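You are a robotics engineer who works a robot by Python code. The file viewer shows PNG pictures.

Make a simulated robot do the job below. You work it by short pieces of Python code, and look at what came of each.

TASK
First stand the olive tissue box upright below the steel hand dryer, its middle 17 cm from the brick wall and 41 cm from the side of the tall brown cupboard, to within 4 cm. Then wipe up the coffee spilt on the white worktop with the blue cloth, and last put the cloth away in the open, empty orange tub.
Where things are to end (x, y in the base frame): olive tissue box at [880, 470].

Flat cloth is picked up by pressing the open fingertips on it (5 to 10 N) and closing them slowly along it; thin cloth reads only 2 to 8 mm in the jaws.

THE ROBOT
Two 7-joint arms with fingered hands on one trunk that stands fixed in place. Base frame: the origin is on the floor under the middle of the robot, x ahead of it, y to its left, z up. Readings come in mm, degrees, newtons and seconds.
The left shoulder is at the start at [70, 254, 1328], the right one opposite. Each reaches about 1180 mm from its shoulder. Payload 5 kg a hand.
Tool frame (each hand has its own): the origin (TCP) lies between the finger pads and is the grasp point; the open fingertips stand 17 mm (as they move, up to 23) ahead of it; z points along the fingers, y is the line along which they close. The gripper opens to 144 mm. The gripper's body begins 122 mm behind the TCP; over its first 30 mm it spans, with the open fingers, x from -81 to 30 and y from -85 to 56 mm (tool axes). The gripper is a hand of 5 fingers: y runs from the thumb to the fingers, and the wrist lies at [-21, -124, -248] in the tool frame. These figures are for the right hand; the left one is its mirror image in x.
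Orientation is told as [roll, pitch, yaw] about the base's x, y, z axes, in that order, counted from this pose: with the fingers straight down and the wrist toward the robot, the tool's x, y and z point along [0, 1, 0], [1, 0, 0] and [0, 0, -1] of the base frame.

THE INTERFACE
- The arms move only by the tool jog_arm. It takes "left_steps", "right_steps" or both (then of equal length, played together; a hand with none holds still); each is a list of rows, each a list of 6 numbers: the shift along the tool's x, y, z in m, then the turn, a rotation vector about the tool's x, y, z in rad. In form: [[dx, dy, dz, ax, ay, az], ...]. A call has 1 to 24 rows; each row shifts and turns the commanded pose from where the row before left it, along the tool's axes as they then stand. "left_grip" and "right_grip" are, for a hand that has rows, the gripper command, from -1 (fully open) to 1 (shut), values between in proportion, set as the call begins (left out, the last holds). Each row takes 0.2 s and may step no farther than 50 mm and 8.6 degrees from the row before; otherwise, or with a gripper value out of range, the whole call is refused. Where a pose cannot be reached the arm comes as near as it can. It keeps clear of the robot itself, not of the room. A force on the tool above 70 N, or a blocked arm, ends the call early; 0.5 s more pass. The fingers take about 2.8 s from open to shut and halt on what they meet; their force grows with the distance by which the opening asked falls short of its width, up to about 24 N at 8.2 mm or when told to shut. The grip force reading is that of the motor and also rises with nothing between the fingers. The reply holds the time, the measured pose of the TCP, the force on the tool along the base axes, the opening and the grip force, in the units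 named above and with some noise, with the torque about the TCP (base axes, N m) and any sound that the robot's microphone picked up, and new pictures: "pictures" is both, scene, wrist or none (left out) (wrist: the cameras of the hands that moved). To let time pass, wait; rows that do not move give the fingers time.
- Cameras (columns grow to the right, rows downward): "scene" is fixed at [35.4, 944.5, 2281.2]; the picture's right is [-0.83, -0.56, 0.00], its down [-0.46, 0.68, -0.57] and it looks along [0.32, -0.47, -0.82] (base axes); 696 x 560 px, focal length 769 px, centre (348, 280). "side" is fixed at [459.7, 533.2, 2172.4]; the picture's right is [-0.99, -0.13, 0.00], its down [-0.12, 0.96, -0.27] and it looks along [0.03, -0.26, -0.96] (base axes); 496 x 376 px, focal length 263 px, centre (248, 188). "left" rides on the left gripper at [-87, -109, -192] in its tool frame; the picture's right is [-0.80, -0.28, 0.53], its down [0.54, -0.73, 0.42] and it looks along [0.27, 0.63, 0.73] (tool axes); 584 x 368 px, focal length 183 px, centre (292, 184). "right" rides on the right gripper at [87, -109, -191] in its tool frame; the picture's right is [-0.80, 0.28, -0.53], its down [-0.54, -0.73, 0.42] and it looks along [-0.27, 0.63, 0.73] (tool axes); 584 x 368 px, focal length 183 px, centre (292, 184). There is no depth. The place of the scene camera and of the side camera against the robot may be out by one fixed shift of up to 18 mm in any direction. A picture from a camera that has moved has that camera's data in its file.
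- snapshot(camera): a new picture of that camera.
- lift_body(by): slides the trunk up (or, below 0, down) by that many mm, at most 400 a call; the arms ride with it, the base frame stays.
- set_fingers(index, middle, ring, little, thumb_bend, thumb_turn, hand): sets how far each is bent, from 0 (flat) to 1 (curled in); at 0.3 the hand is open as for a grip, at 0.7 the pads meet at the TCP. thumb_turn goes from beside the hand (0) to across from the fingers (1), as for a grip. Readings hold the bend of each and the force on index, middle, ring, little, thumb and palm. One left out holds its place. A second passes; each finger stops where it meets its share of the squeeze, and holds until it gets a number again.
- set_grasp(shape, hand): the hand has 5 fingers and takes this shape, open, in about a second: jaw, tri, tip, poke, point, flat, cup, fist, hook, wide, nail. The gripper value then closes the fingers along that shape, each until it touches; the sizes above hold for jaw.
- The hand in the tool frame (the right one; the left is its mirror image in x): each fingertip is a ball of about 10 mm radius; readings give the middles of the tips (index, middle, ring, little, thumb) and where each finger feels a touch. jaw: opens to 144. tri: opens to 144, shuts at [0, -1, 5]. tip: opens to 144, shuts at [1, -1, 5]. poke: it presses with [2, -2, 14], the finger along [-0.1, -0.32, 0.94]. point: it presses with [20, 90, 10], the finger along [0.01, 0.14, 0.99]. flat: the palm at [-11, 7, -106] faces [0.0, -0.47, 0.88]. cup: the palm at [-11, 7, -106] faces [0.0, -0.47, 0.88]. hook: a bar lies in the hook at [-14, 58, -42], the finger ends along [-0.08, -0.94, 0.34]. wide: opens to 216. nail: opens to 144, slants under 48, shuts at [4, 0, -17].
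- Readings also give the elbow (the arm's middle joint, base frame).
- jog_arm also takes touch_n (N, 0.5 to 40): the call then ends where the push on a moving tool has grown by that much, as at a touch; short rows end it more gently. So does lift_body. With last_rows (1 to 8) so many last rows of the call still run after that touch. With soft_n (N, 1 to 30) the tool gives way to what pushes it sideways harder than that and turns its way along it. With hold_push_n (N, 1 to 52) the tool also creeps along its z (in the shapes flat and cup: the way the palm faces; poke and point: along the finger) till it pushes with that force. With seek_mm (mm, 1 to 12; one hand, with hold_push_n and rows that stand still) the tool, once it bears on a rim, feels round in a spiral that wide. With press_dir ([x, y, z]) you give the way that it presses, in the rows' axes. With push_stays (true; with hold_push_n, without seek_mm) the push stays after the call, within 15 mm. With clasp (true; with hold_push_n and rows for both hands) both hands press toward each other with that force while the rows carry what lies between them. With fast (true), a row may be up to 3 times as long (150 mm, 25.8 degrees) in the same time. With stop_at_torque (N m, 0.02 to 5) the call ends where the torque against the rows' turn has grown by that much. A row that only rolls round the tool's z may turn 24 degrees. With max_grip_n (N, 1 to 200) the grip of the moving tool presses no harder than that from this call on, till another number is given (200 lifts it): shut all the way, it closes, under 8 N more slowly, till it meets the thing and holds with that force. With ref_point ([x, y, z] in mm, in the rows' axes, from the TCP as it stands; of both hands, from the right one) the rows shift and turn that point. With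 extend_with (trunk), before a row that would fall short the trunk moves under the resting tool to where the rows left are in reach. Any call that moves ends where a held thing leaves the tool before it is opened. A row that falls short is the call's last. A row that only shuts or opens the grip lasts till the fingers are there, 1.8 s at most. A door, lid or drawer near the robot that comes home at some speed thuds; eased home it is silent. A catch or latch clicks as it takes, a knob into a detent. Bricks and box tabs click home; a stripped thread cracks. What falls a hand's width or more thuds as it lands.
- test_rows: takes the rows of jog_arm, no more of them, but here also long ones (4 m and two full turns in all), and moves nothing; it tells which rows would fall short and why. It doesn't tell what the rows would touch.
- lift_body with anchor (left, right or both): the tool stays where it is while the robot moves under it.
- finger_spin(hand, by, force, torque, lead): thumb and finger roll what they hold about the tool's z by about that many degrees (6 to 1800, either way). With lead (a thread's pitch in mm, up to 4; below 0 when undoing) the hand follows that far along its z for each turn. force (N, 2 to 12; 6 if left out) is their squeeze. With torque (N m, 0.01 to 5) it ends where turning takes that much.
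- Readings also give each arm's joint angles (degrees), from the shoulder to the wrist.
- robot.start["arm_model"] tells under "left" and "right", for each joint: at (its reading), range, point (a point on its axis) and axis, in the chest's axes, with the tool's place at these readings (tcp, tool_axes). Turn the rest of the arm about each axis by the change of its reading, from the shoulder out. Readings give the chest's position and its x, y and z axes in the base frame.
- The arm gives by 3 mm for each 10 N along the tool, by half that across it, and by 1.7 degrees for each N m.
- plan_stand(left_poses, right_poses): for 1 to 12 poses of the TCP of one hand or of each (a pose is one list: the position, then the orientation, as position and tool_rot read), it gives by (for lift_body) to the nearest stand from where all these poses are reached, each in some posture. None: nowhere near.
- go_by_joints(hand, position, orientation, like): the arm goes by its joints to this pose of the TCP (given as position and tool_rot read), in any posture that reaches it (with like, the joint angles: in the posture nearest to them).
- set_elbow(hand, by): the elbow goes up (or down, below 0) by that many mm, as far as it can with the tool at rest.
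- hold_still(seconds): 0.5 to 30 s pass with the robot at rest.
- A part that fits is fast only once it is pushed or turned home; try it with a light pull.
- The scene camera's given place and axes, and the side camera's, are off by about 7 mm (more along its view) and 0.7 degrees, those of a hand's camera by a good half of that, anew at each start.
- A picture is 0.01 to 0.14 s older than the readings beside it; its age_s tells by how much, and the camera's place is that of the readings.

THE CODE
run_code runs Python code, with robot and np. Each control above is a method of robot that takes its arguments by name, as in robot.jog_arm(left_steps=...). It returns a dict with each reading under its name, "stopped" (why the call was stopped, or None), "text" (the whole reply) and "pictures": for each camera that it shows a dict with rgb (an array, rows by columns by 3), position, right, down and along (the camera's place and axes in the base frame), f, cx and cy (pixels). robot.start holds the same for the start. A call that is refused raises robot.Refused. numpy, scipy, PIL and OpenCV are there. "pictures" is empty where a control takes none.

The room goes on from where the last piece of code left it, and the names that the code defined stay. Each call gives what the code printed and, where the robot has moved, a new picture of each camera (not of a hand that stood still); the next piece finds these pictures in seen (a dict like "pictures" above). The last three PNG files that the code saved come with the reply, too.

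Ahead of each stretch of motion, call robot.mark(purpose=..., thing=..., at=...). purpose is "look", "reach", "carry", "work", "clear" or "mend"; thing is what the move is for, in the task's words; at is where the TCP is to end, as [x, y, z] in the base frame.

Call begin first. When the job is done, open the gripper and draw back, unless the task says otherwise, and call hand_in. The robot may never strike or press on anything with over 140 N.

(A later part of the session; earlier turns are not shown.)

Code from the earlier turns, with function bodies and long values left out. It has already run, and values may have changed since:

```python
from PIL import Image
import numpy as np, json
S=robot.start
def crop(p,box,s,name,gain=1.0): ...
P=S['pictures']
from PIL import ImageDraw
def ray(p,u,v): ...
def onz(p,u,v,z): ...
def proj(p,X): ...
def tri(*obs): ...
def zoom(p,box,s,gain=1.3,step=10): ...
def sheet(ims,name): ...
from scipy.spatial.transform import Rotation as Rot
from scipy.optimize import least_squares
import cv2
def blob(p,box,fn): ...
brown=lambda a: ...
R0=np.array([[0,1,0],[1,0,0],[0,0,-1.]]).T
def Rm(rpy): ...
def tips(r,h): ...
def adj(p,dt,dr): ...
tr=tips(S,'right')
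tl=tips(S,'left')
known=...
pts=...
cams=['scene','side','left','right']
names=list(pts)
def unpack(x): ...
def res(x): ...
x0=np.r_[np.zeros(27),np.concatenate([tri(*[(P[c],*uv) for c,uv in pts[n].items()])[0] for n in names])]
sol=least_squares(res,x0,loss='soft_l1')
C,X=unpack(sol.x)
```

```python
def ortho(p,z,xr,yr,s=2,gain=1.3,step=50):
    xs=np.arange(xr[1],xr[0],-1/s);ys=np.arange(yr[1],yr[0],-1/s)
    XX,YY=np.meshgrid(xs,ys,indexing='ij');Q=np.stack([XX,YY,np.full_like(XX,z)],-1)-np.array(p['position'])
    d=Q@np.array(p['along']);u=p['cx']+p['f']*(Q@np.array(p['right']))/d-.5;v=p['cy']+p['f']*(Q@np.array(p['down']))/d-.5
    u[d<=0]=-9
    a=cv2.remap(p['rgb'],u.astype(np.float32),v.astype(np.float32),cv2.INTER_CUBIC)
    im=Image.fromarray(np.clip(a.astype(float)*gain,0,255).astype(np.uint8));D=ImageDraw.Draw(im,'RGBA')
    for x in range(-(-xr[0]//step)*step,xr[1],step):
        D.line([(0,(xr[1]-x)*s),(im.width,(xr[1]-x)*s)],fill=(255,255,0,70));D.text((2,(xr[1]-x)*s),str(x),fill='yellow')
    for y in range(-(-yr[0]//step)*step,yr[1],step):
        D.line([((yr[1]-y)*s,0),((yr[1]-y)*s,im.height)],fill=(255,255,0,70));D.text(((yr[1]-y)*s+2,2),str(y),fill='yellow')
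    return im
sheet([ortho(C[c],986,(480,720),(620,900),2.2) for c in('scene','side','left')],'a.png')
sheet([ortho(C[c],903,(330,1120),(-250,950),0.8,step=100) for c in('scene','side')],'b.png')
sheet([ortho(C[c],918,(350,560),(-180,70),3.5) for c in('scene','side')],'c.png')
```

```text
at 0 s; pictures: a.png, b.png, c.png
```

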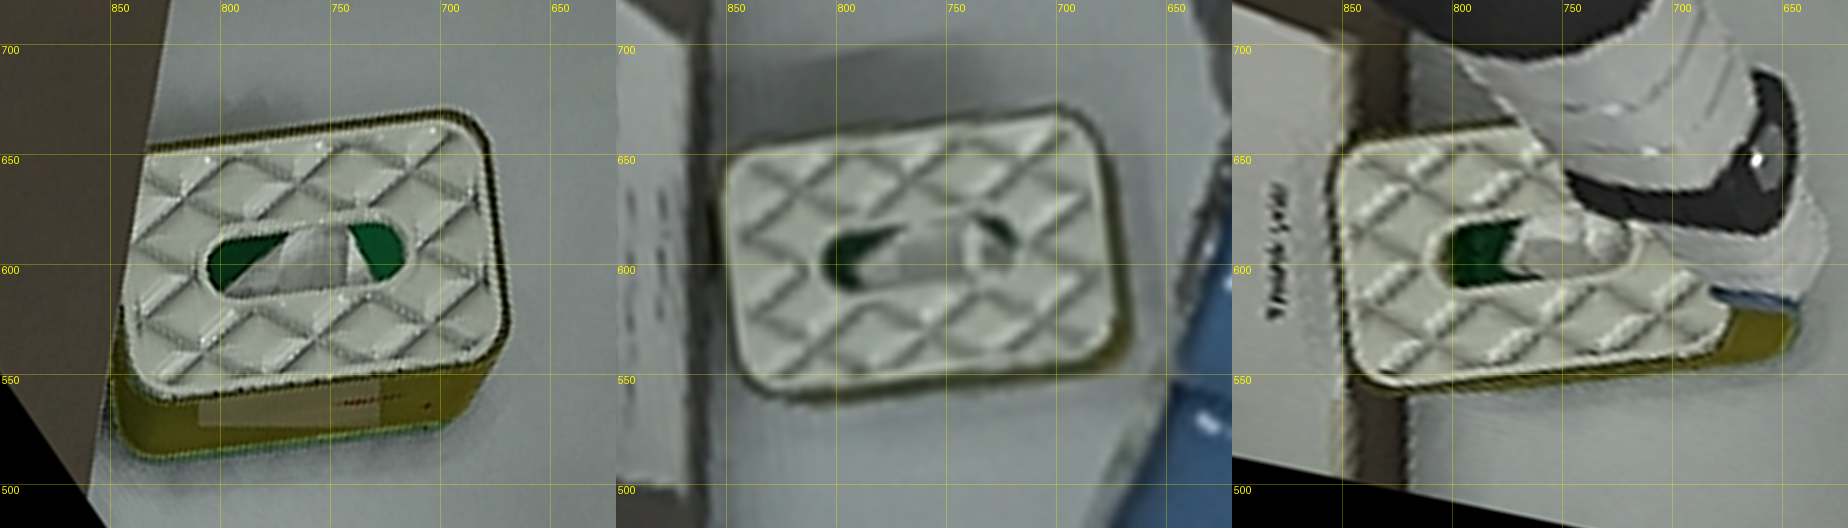

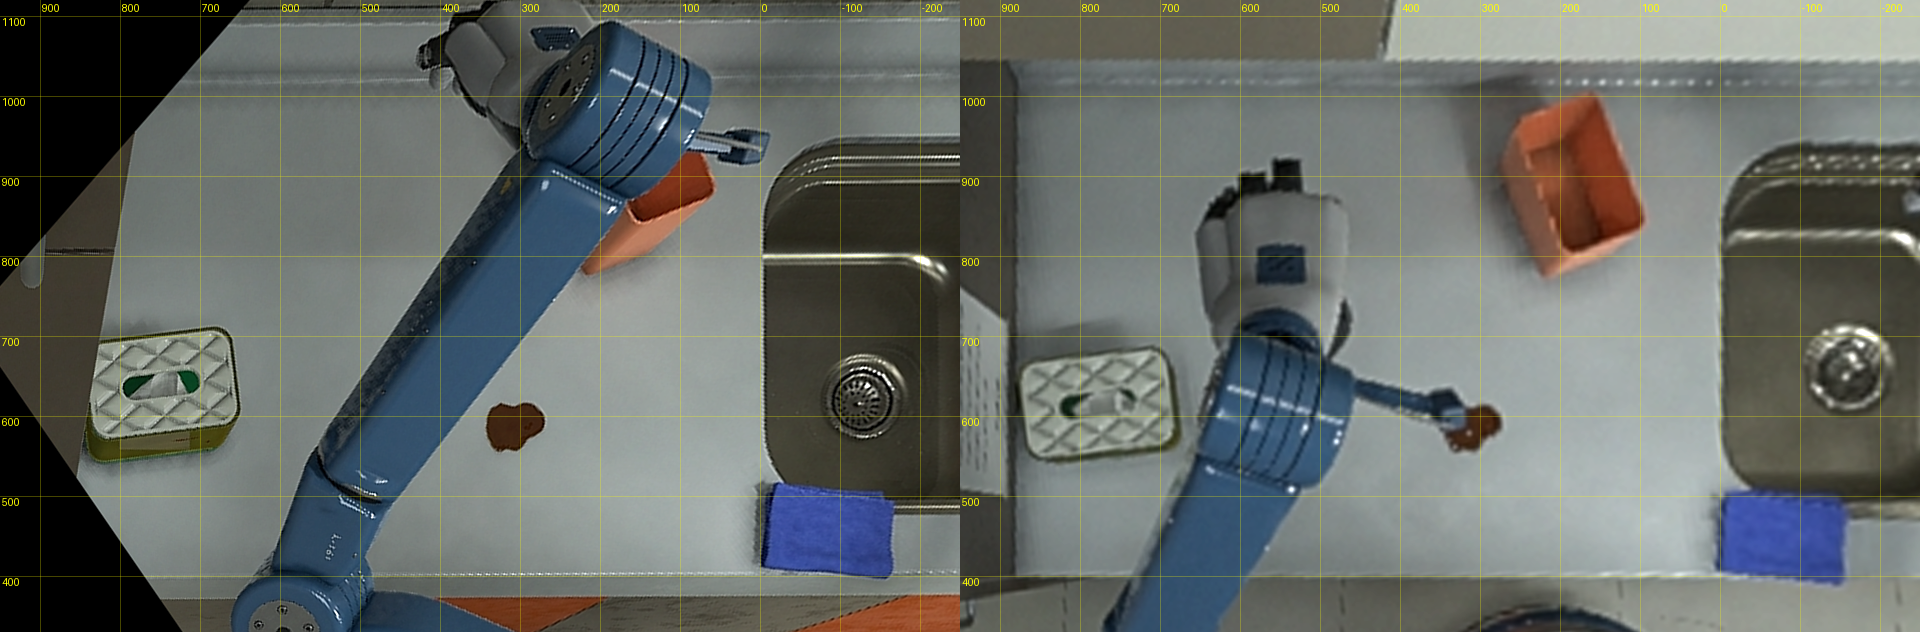

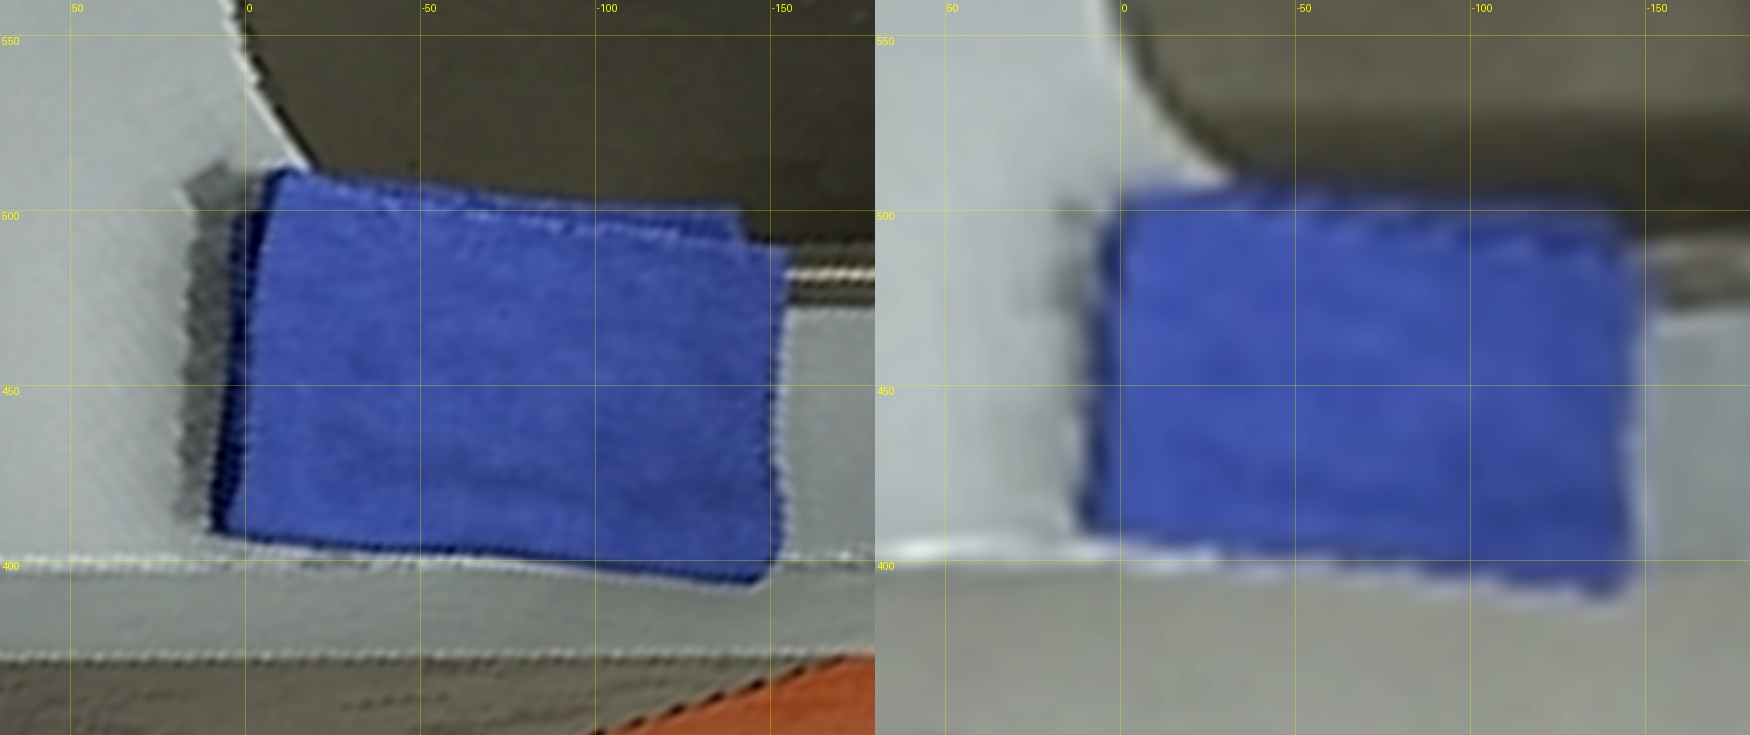

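```python
sheet([zoom(P['scene'],(0,0,150,250),4,1.6,step=20),zoom(P['left'],(140,0,350,170),5,1.8,step=20)],'a.png')
print('label',tri((C['scene'],32,150),(C['left'],223,83)),tri((C['scene'],72,117),(C['left'],261,46)),tri((C['scene'],78,129),(C['left'],271,60)),tri((C['scene'],38,162),(C['left'],235,94)))
print('wallcab corner',tri((C['scene'],108,56),(C['side'],123.5,221)))
def onx(p,u,v,x):
    o,d=ray(p,u,v); return o+d*(x-o[0])/d[0]
def ony(p,u,v,y):
    o,d=ray(p,u,v); return o+d*(y-o[1])/d[1]
print('cupboard front',ony(C['side'],246.5,347,880),ony(C['side'],246,375,880))
for uv in [(330,78),(313,95),(290,118),(260,137)]:
    print(uv,[onx(C['left'],*uv,x).round() for x in (900,950,1000,1050)])
for uv in [(119,130),(100,153),(70,185),(30,220),(0,235)]:
    print(uv,[onx(C['scene'],*uv,x).round() for x in (900,950,1000,1050)])
```

```text
label (array([ 905.5,  525.2, 1403.9]), [[0.1, -1.5], [0.1, 1.5]]) (array([ 909.7,  436.8, 1401.9]), [[0.4, -1.5], [-0.2, 1.8]]) (array([ 907. ,  436.2, 1376.7]), [[0.3, -1.6], [-0.2, 1.8]]) (array([ 906.1,  524.2, 1376.9]), [[-0.0, -1.9], [0.2, 1.8]])
wallcab corner (array([ 692.4,  488.2, 1655.4]), [[-0.5, -0.1], [0.3, -0.2]])
cupboard front [400.60674195 880.         903.208074  ] [ 403.86239405  880.         1191.72705954]
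(330, 78) [array([ 900.,  359., 1282.]), array([ 950.,  348., 1252.]), array([1000.,  337., 1221.]), array([1050.,  326., 1190.])]
(313, 95) [array([ 900.,  404., 1277.]), array([ 950.,  399., 1246.]), array([1000.,  394., 1214.]), array([1050.,  389., 1183.])]
(290, 118) [array([ 900.,  470., 1269.]), array([ 950.,  474., 1237.]), array([1000.,  478., 1204.]), array([1050.,  483., 1172.])]
(260, 137) [array([ 900.,  549., 1280.]), array([ 950.,  564., 1249.]), array([1000.,  580., 1218.]), array([1050.,  595., 1187.])]
(119, 130) [array([ 900.,  369., 1321.]), array([ 950.,  336., 1266.]), array([1000.,  302., 1212.]), array([1050.,  269., 1158.])]
(100, 153) [array([ 900.,  419., 1307.]), array([ 950.,  389., 1252.]), array([1000.,  359., 1197.]), array([1050.,  329., 1142.])]
(70, 185) [array([ 900.,  494., 1295.]), array([ 950.,  468., 1239.]), array([1000.,  443., 1183.]), array([1050.,  417., 1127.])]
(30, 220) [array([ 900.,  584., 1292.]), array([ 950.,  563., 1236.]), array([1000.,  542., 1180.]), array([1050.,  522., 1124.])]
(0, 235) [array([ 900.,  638., 1310.]), array([ 950.,  621., 1255.]), array([1000.,  603., 1200.]), array([1050.,  586., 1145.])]
at 0 s; pictures: a.png
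```

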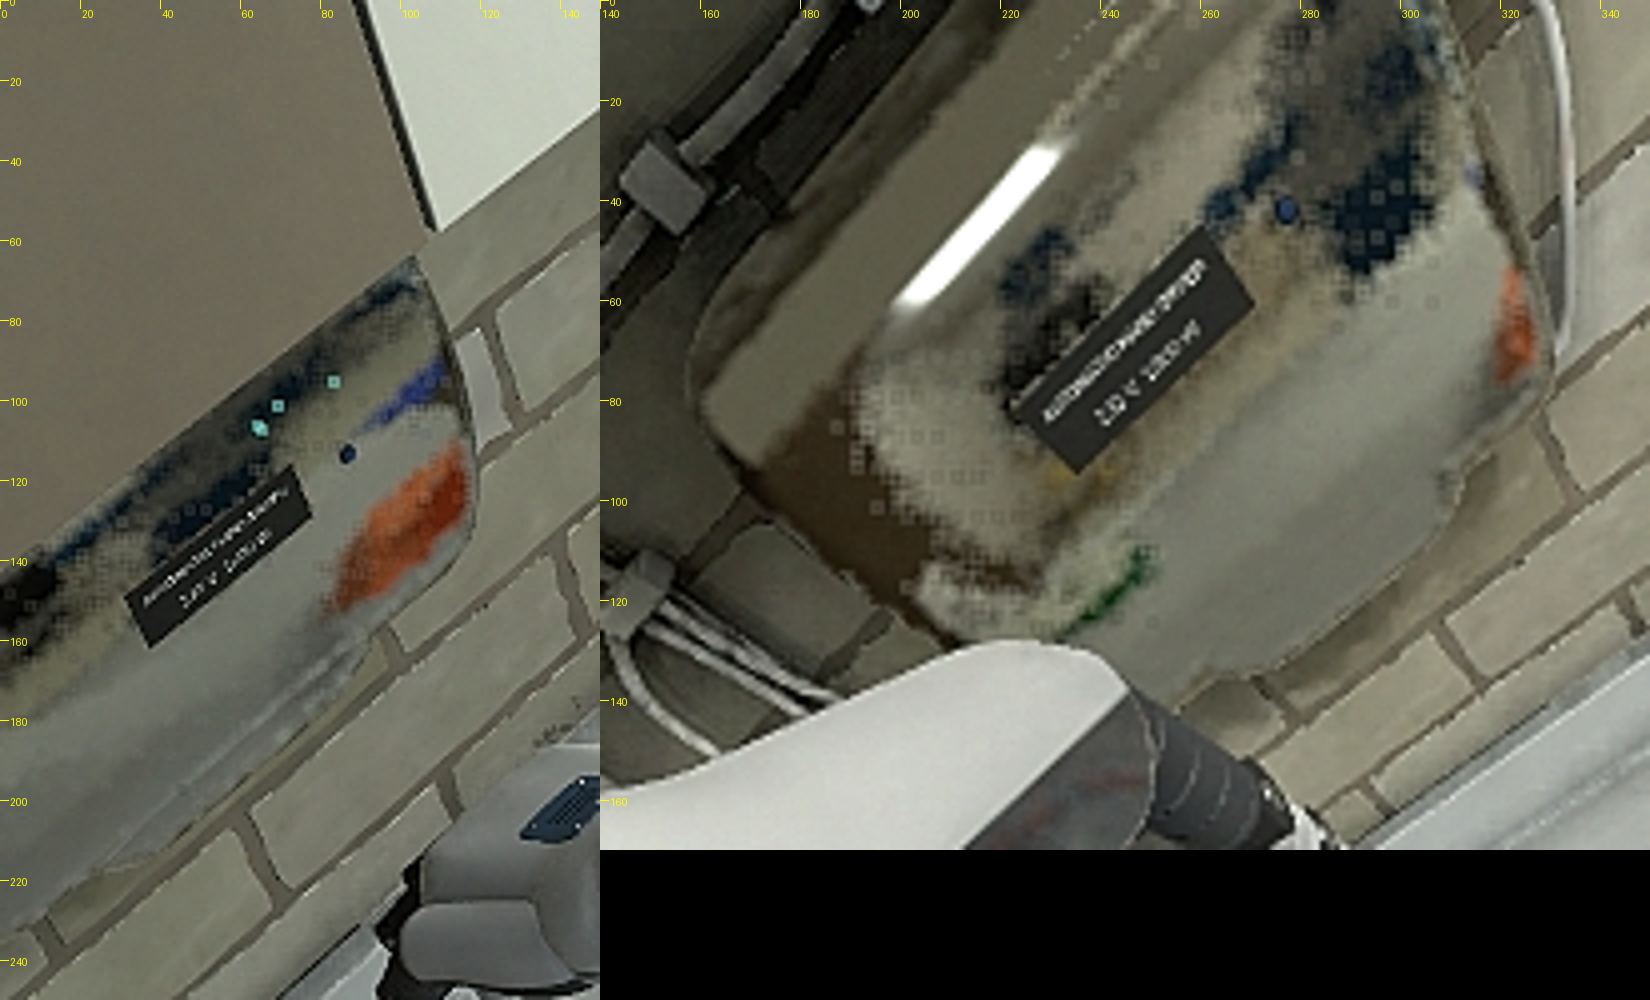

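```python
from scipy.spatial.transform import Slerp
from scipy.interpolate import CubicSpline, PchipInterpolator
last=dict(S)
def pose(h='left'): return np.array(last[h+'_position'],float),np.array(last[h+'_tool_rot'],float)
def torows(ps):
    rows=[]
    for (p0,r0),(p1,r1) in zip(ps[:-1],ps[1:]):
        A=Rm(r0);B=Rm(r1)
        rows.append(np.r_[A.T@(np.array(p1)-p0)/1000,Rot.from_matrix(A.T@B).as_rotvec()].tolist())
    return rows
def path(wps,start=None,step=38,astep=6.5,ease=(True,True),h='left',n=None):
    p,r=start if start is not None else pose(h)
    W=np.array([np.r_[p,r]]+[np.r_[a,b] for a,b in wps],float)
    L=lambda D:np.maximum(np.linalg.norm(D[:,:3],axis=1)/step,np.linalg.norm(D[:,3:],axis=1)/astep)
    t=np.r_[0,np.cumsum(L(np.diff(W,axis=0)))]
    f=PchipInterpolator(t,W);tt=np.linspace(0,t[-1],600);Q=f(tt);s=np.r_[0,np.cumsum(L(np.diff(Q,axis=0)))]
    for N in range(n or 1,60):
        w=np.ones(N)
        for i,v in enumerate((.4,.75)):
            if i<N:
                if ease[0]: w[i]=min(w[i],v)
        for i,v in enumerate((.3,.55,.8)):
            if i<N and ease[1]: w[N-1-i]=min(w[N-1-i],v)
        if w.sum()>=s[-1]:break
    u=np.r_[0,np.cumsum(w)]/w.sum()*s[-1];Q=f(np.interp(u,s,tt))
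    return [(q[:3],q[3:]) for q in Q]
def show(r,h='left'):
    print('t',r['time'],'stop',r['stopped'],'| pos',r[h+'_position'],'rot',r[h+'_tool_rot'],'F',r[h+'_force'],'T',r[h+'_torque'],'w',r[h+'_width'],'g',r[h+'_grasp_force'],'ff',r[h+'_finger forces'],'\n  q',r[h+'_joint angles'],'elbow',r[h+'_elbow'],'chest',r['chest position'])
def jog(rows,h='left',grip=None,**k):
    global last
    if grip is not None:k[h+'_grip']=grip
    r=robot.jog_arm(**{h+'_steps':rows},**k);last=r;show(r,h);return r
ps=path([([612,735,1140],[0,0,5]),([604,753,1055],[0,0,6])])
print(len(ps)-1,[p.round().tolist() for p,_ in ps])
print(robot.test_rows(left_steps=torows(ps))['text'])
full=[pose(),([604,753,1055],[0,0,6]),([604,753,952],[0,0,6]),([604,740,1000],[0,0,6]),([880,462,1000],[0,0,0]),([880,462,952],[0,0,0]),([860,462,1060],[0,0,0]),([650,250,1080],[0,0,-45]),([437,-72,1000],[0,0,-94]),([437,-72,915],[0,0,-94]),([580,310,1000],[0,0,-70]),([580,310,920],[0,0,-70]),([845,202,1110],[0,0,-65]),([845,202,1000],[0,0,-65])]
print(robot.test_rows(left_steps=torows([(np.array(a,float),b) for a,b in full]))['text'])
```

```text
12 [[649.0, 525.0, 1310.0], [647.0, 539.0, 1306.0], [643.0, 566.0, 1296.0], [638.0, 600.0, 1280.0], [633.0, 632.0, 1261.0], [628.0, 662.0, 1239.0], [623.0, 689.0, 1213.0], [618.0, 712.0, 1184.0], [614.0, 730.0, 1151.0], [609.0, 743.0, 1116.0], [607.0, 749.0, 1087.0], [605.0, 752.0, 1066.0], [604.0, 753.0, 1055.0]]
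every row is in reach
left fingertips at the last pose, as now bent (base frame): [[684.0, 751.0, 1052.0], [682.0, 776.0, 1051.0], [681.0, 799.0, 1057.0], [675.0, 821.0, 1083.0], [520.0, 743.0, 1054.0]]
every row is in reach
left fingertips at the last pose, as now bent (base frame): [[869.0, 123.0, 997.0], [892.0, 133.0, 996.0], [914.0, 142.0, 1002.0], [932.0, 154.0, 1028.0], [808.0, 276.0, 999.0]]
at 0 s; pictures: scene, side
```

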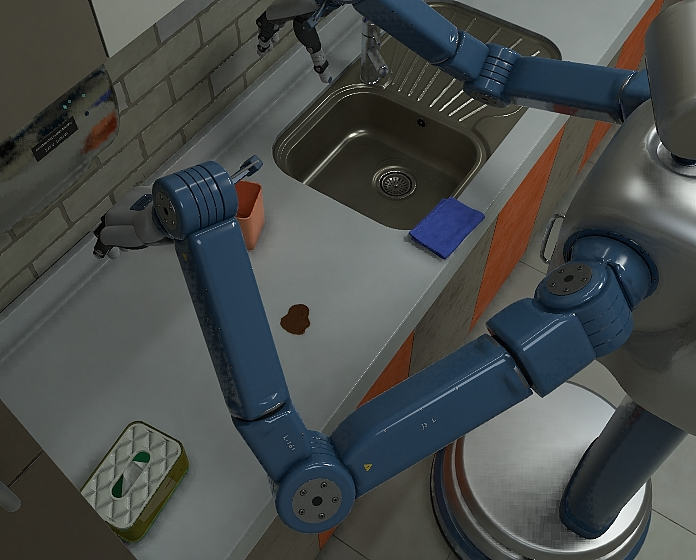

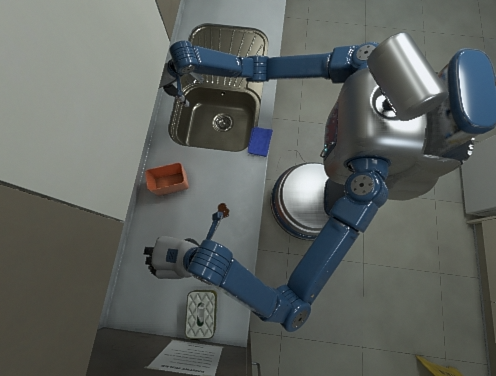

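```python
robot.mark(purpose='reach',thing='olive tissue box',at=[604,753,952])
r=jog(torows(ps),grip=-1,pictures='both')
def cal(p,c):
    i=cams.index(c);x=sol.x
    if i<2: return adj(p,x[3+6*i:6+6*i]+x[:3],x[6+6*i:9+6*i])
    A0=np.array([P[c][k] for k in('right','down','along')]).T;A1=np.array([p[k] for k in('right','down','along')]).T;T=A1@A0.T
    return adj(p,T@x[3+6*i:6+6*i],T@x[6+6*i:9+6*i])
Q={c:cal(p,c) for c,p in r['pictures'].items()}
sheet([ortho(Q[c],986,(480,720),(620,900),2.2) for c in('scene','side','left')],'a.png')
print(tips(r,'left').round())
```

```text
t 3.5 stop None | pos [601.3, 751.7, 1058.2] rot [0.1, 0.1, 6.1] F [1.1, -0.5, -0.4] T [0.02, -0.02, 0.0] w 143.9 g 0.1 ff [0.0, 0.1, 0.1, 0.0, 0.0, 0.0] 
  q [1.5, 57.9, 31.4, 98.4, 59.6, -85.3, -3.6] elbow [108.4, 660.6, 1096.3] chest [6.0, 3.1, 1327.9]
Traceback (most recent call last):
  File "code8", line 10, in <module>
    sheet([ortho(Q[c],986,(480,720),(620,900),2.2) for c in('scene','side','left')],'a.png')
                 ~^^^
KeyError: 'side'
at 4 s; pictures: scene, left, side
```

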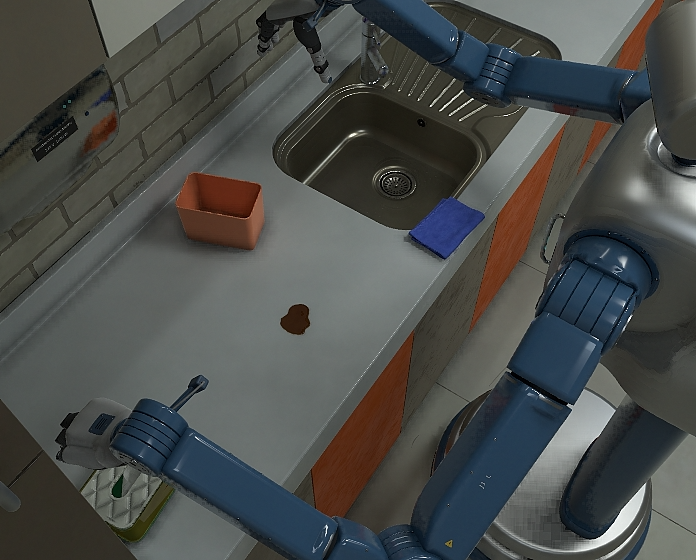

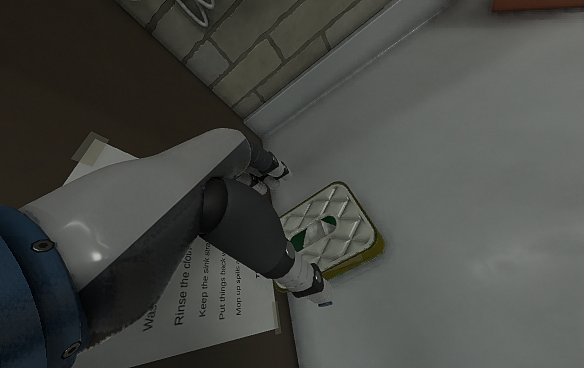

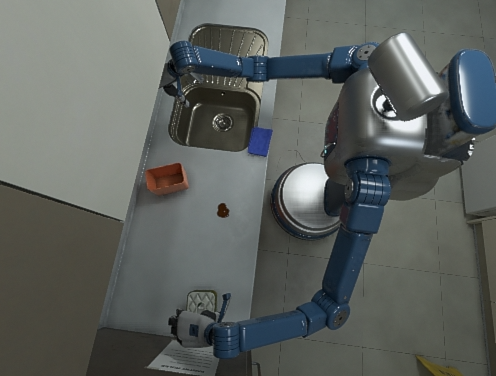

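```python
Q={c:cal(p,c) for c,p in seen.items()};Q1=Q
sheet([ortho(Q['left'],986,(480,720),(620,900),3,1.8),ortho(C['scene'],986,(480,720),(620,900),3)],'a.png')
sheet([zoom(seen['left'],(260,160,400,320),6,1.8),zoom(seen['scene'],(165,160,280,260),8)],'b.png')
print(tips(last,'left').round())
```

```text
[[ 683.  752. 1053.]
 [ 681.  777. 1052.]
 [ 680.  799. 1058.]
 [ 674.  821. 1086.]
 [ 519.  743. 1055.]]
at 4 s; pictures: a.png, b.png
```

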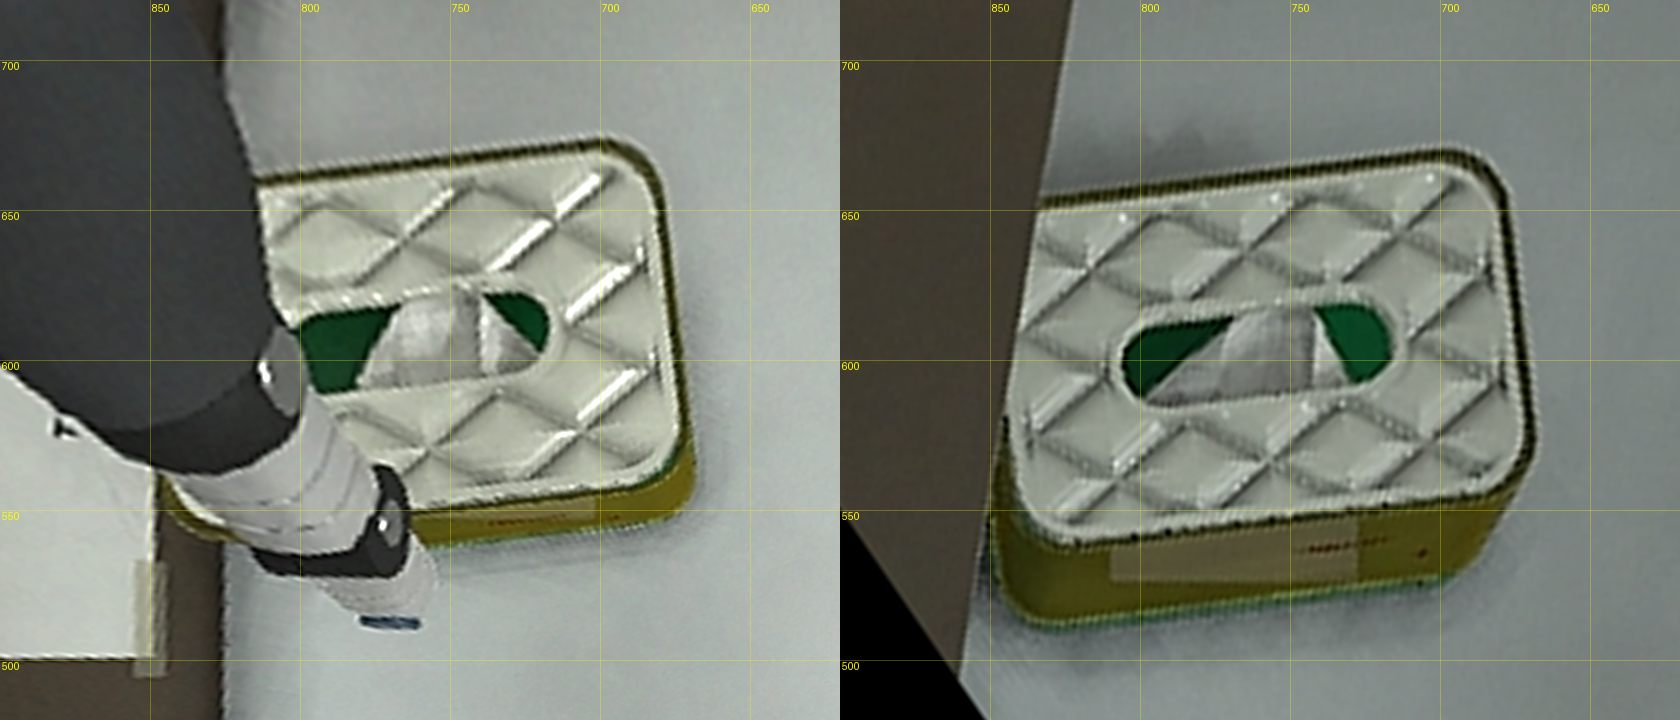

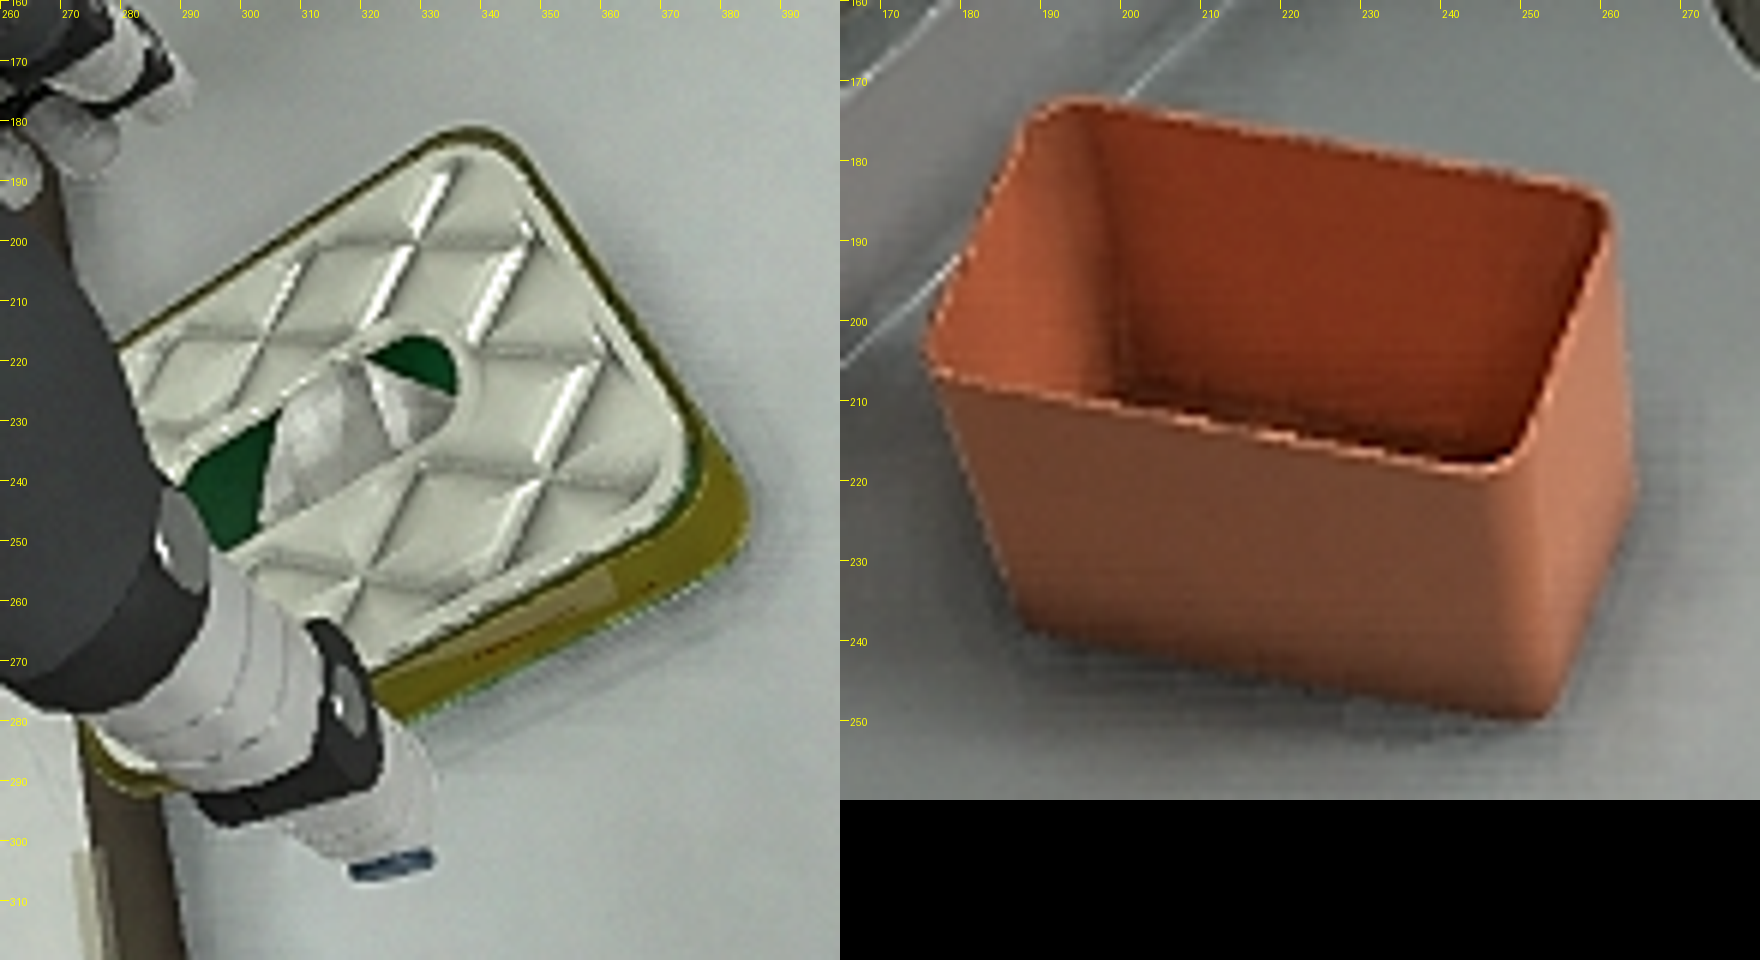

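```python
ps=path([([607,753,1020],[0,0,6]),([607,753,952],[0,0,6])],step=28)
r=jog(torows(ps))
if not r['stopped'] and abs(r['left_force'][2])<5:
    r=jog([[0]*6]*2,grip=1,max_grip_n=18)
    print(r['text'])
```

```text
t 5.4 stop None | pos [608.7, 752.1, 954.0] rot [0.0, -0.4, 6.0] F [1.5, 1.4, 6.1] T [-0.05, -0.08, 0.07] w 143.8 g 0.1 ff [5.6, 0.0, 0.0, 0.0, 2.5, 0.0] 
  q [-2.1, 51.8, 29.0, 95.4, 55.5, -76.5, -7.7] elbow [89.9, 631.6, 1052.8] chest [6.7, 2.3, 1327.6]
at 5 s; pictures: scene, left, side
```

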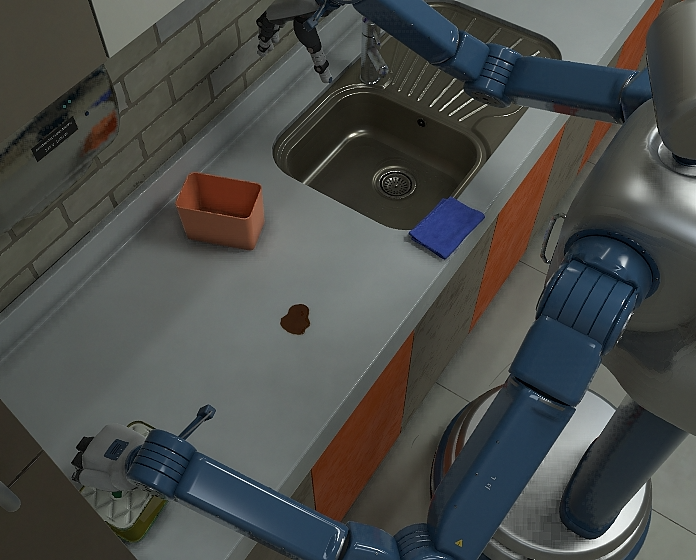

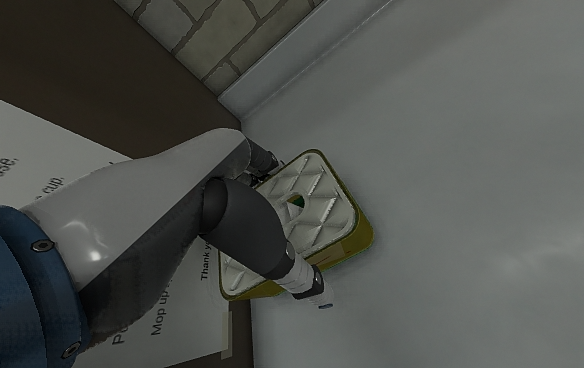

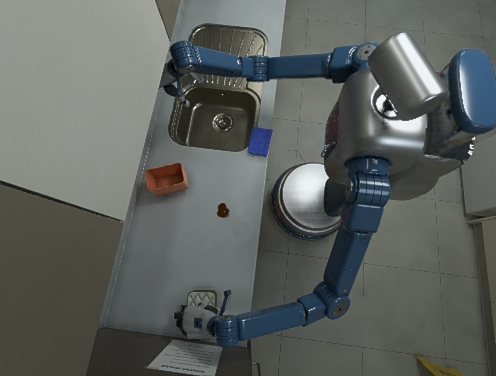

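```python
print(last['text'])
Q={c:cal(p,c) for c,p in seen.items()}
sheet([ortho(Q['left'],986,(480,720),(620,900),3,1.8),ortho(Q['scene'],986,(480,720),(620,900),3)],'a.png')
sheet([zoom(seen['left'],(200,130,390,320),5,1.8),zoom(seen['scene'],(60,410,200,550),6)],'b.png')
```

```text
time: 5.4
left_position: [608.7, 752.1, 954.0]
left_tool_rot: [0.0, -0.4, 6.0]
left_force: [1.5, 1.4, 6.1]
left_torque: [-0.05, -0.08, 0.07]
left_width: 143.8
left_grasp_force: 0.1
left_shape: jaw
left_bend: [0.29, 0.3, 0.3, 0.3, 0.29, 0.97]
left_finger forces: [5.6, 0.0, 0.0, 0.0, 2.5, 0.0]
left_fingertips: [[-9.2, 83.6, 3.6], [16.6, 82.4, 6.5], [39.0, 82.9, 0.2], [61.6, 79.3, -27.8], [0.7, -84.3, 1.9]]
left_touch: [[-11.2, 59.2, -33.9], -, -, -, [-2.7, -60.6, -34.3]]
left_joint angles: [-2.1, 51.8, 29.0, 95.4, 55.5, -76.5, -7.7]
left_elbow: [89.9, 631.6, 1052.8]
right_position: [864.0, -79.5, 1180.2]
right_tool_rot: [-0.2, 0.1, 0.0]
right_force: [-0.9, 0.7, -0.7]
right_torque: [-0.03, -0.01, -0.02]
right_width: 143.6
right_grasp_force: 0.1
right_shape: jaw
right_bend: [0.3, 0.3, 0.3, 0.3, 0.3, 0.97]
right_finger forces: [0.0, 0.0, 0.0, 0.0, 0.0, 0.0]
right_fingertips: [[9.1, 80.6, 4.3], [-15.8, 82.3, 5.7], [-39.2, 83.4, -0.2], [-61.1, 79.9, -26.0], [0.9, -82.6, 3.2]]
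right_joint angles: [63.2, 11.3, -32.9, 89.8, 23.6, -105.7, 33.6]
right_elbow: [495.0, -326.4, 1148.6]
left joints allow a turn about the tool's z of: [160.0, -90.0]
trunk travel left (down, up): [-425.0, 515.0]
chest position: [6.7, 2.3, 1327.6]
chest axes: [[1.0, -0.0001, -0.0048], [0.0001, 1.0, -0.0021], [0.0048, 0.0021, 1.0]]
at 5 s; pictures: a.png, b.png
```

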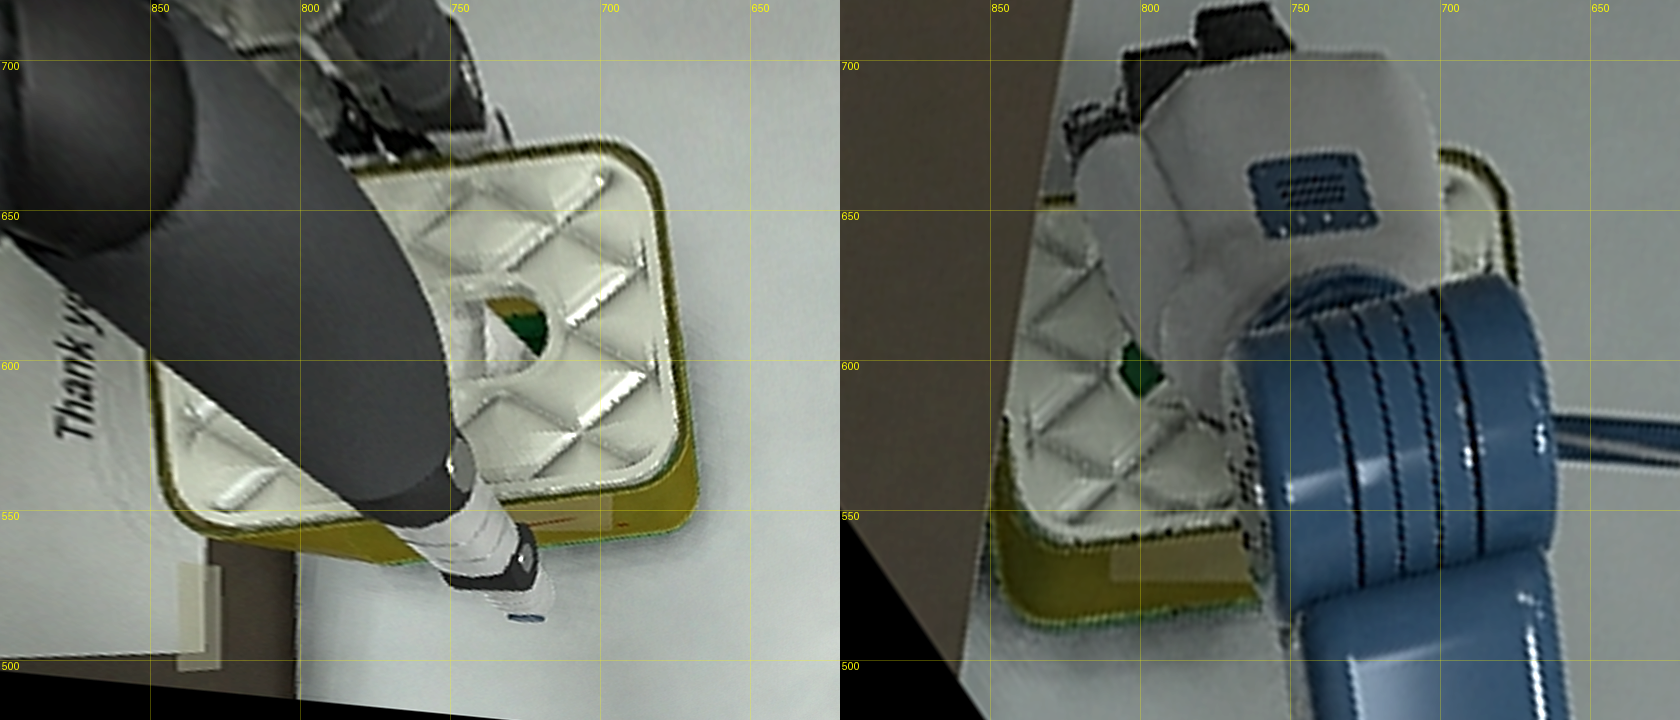

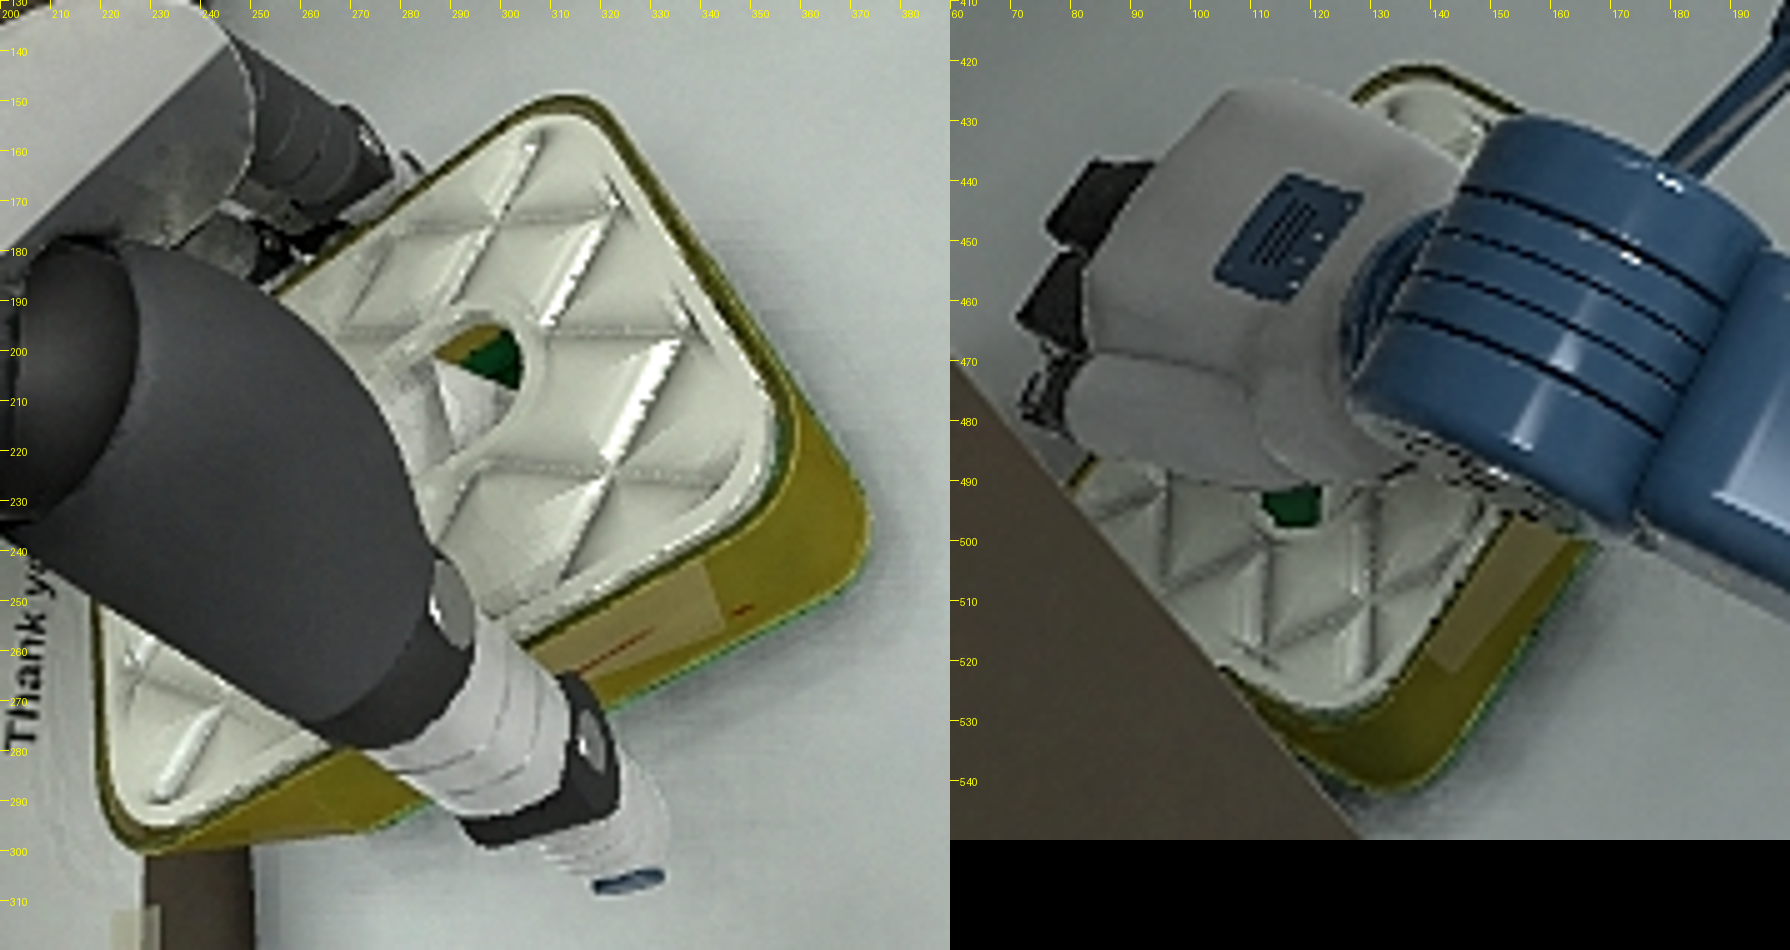

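```python
r=jog([[0,0,-.008,0,0,0],[0,0,-.007,0,0,0]])
r=jog([[0]*6],grip=1,max_grip_n=20)
print(r['text'])
```

```text
t 6.3 stop None | pos [608.5, 751.8, 965.5] rot [0.0, -0.1, 5.9] F [-0.7, 0.3, -1.8] T [0.03, 0.01, 0.0] w 138.0 g 0.0 ff [5.0, 0.1, 0.1, 0.0, 5.1, 0.1] 
  q [-1.8, 52.5, 29.2, 96.0, 55.8, -77.7, -7.0] elbow [91.0, 635.5, 1056.2] chest [7.1, 2.8, 1329.3]
t 7.1 stop None | pos [608.0, 752.0, 965.9] rot [0.0, -0.1, 5.9] F [0.9, -0.6, 1.7] T [-0.01, -0.06, -0.01] w 132.5 g 0.1 ff [4.3, 0.1, 0.1, 0.0, 4.3, 0.0] 
  q [-1.9, 52.5, 29.4, 96.1, 55.9, -77.8, -7.1] elbow [92.3, 637.5, 1057.2] chest [7.2, 3.1, 1329.3]
time: 7.1
left_position: [608.0, 752.0, 965.9]
left_tool_rot: [0.0, -0.1, 5.9]
left_force: [0.9, -0.6, 1.7]
left_mean force: [0.15, -0.23, -0.07]
left_torque: [-0.01, -0.06, -0.01]
left_width: 132.5
left_grasp_force: 0.1
left_shape: jaw
left_bend: [0.3, 0.35, 0.35, 0.35, 0.34, 0.97]
left_finger forces: [4.3, 0.1, 0.1, 0.0, 4.3, 0.0]
left_fingertips: [[-8.7, 80.3, 4.9], [16.0, 75.1, 4.8], [38.9, 73.6, -0.3], [60.9, 74.2, -24.7], [-0.2, -81.6, 3.2]]
left_touch: [[-11.5, 57.9, -31.1], -, -, -, [-1.6, -62.3, -31.7]]
left_joint angles: [-1.9, 52.5, 29.4, 96.1, 55.9, -77.8, -7.1]
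left_elbow: [92.3, 637.5, 1057.2]
right_position: [864.3, -79.3, 1180.2]
right_tool_rot: [-0.3, 0.1, 0.0]
right_force: [-0.5, -0.9, 0.3]
right_mean force: [-0.01, -0.27, -0.36]
right_torque: [-0.02, 0.02, 0.01]
right_width: 143.6
right_grasp_force: 0.1
right_shape: jaw
right_bend: [0.3, 0.3, 0.3, 0.3, 0.3, 0.97]
right_finger forces: [0.0, 0.1, 0.0, 0.1, 0.0, 0.1]
right_fingertips: [[9.1, 80.6, 4.3], [-15.8, 82.3, 5.7], [-39.2, 83.4, -0.2], [-61.1, 79.9, -26.0], [0.9, -82.6, 3.2]]
right_joint angles: [63.2, 11.3, -32.9, 89.9, 23.6, -105.7, 33.6]
right_elbow: [495.0, -326.4, 1148.6]
left joints allow a turn about the tool's z of: [160.0, -90.0]
trunk travel left (down, up): [-425.0, 515.0]
chest position: [7.2, 3.1, 1329.3]
chest axes: [[1.0, 0.0, -0.0053], [0.0, 1.0, -0.0028], [0.0053, 0.0028, 1.0]]
at 7 s; pictures: scene, left, side
```

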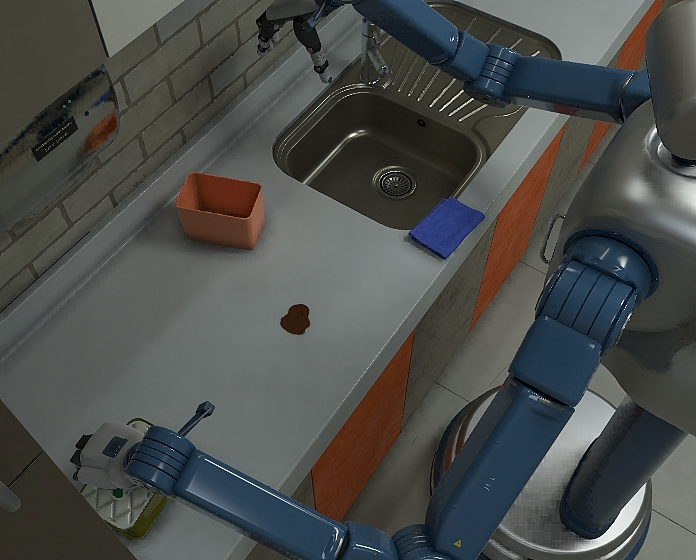

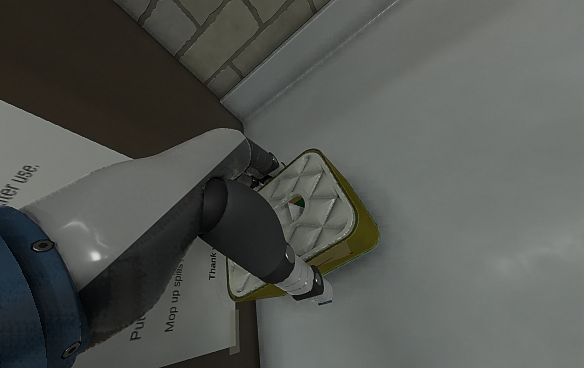

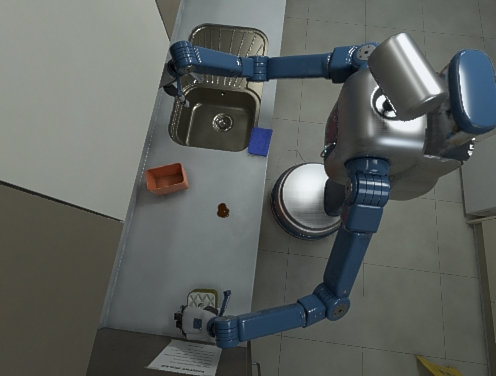

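```python
print(last['left_width'])
s2={c:robot.snapshot(camera=c) for c in('left',)}
print(s2['left'].keys())
Q={c:cal(p,c) for c,p in seen.items()}
sheet([zoom(seen['left'],(200,130,400,320),5,1.8),zoom(seen['scene'],(60,410,200,550),6)],'b.png')
rr=s2['left']
if 'text' in rr: print(rr['text'])
```

```text
132.5
dict_keys(['stopped', 'text', 'taken', 'pictures'])
taken
at 7 s; pictures: b.png
```

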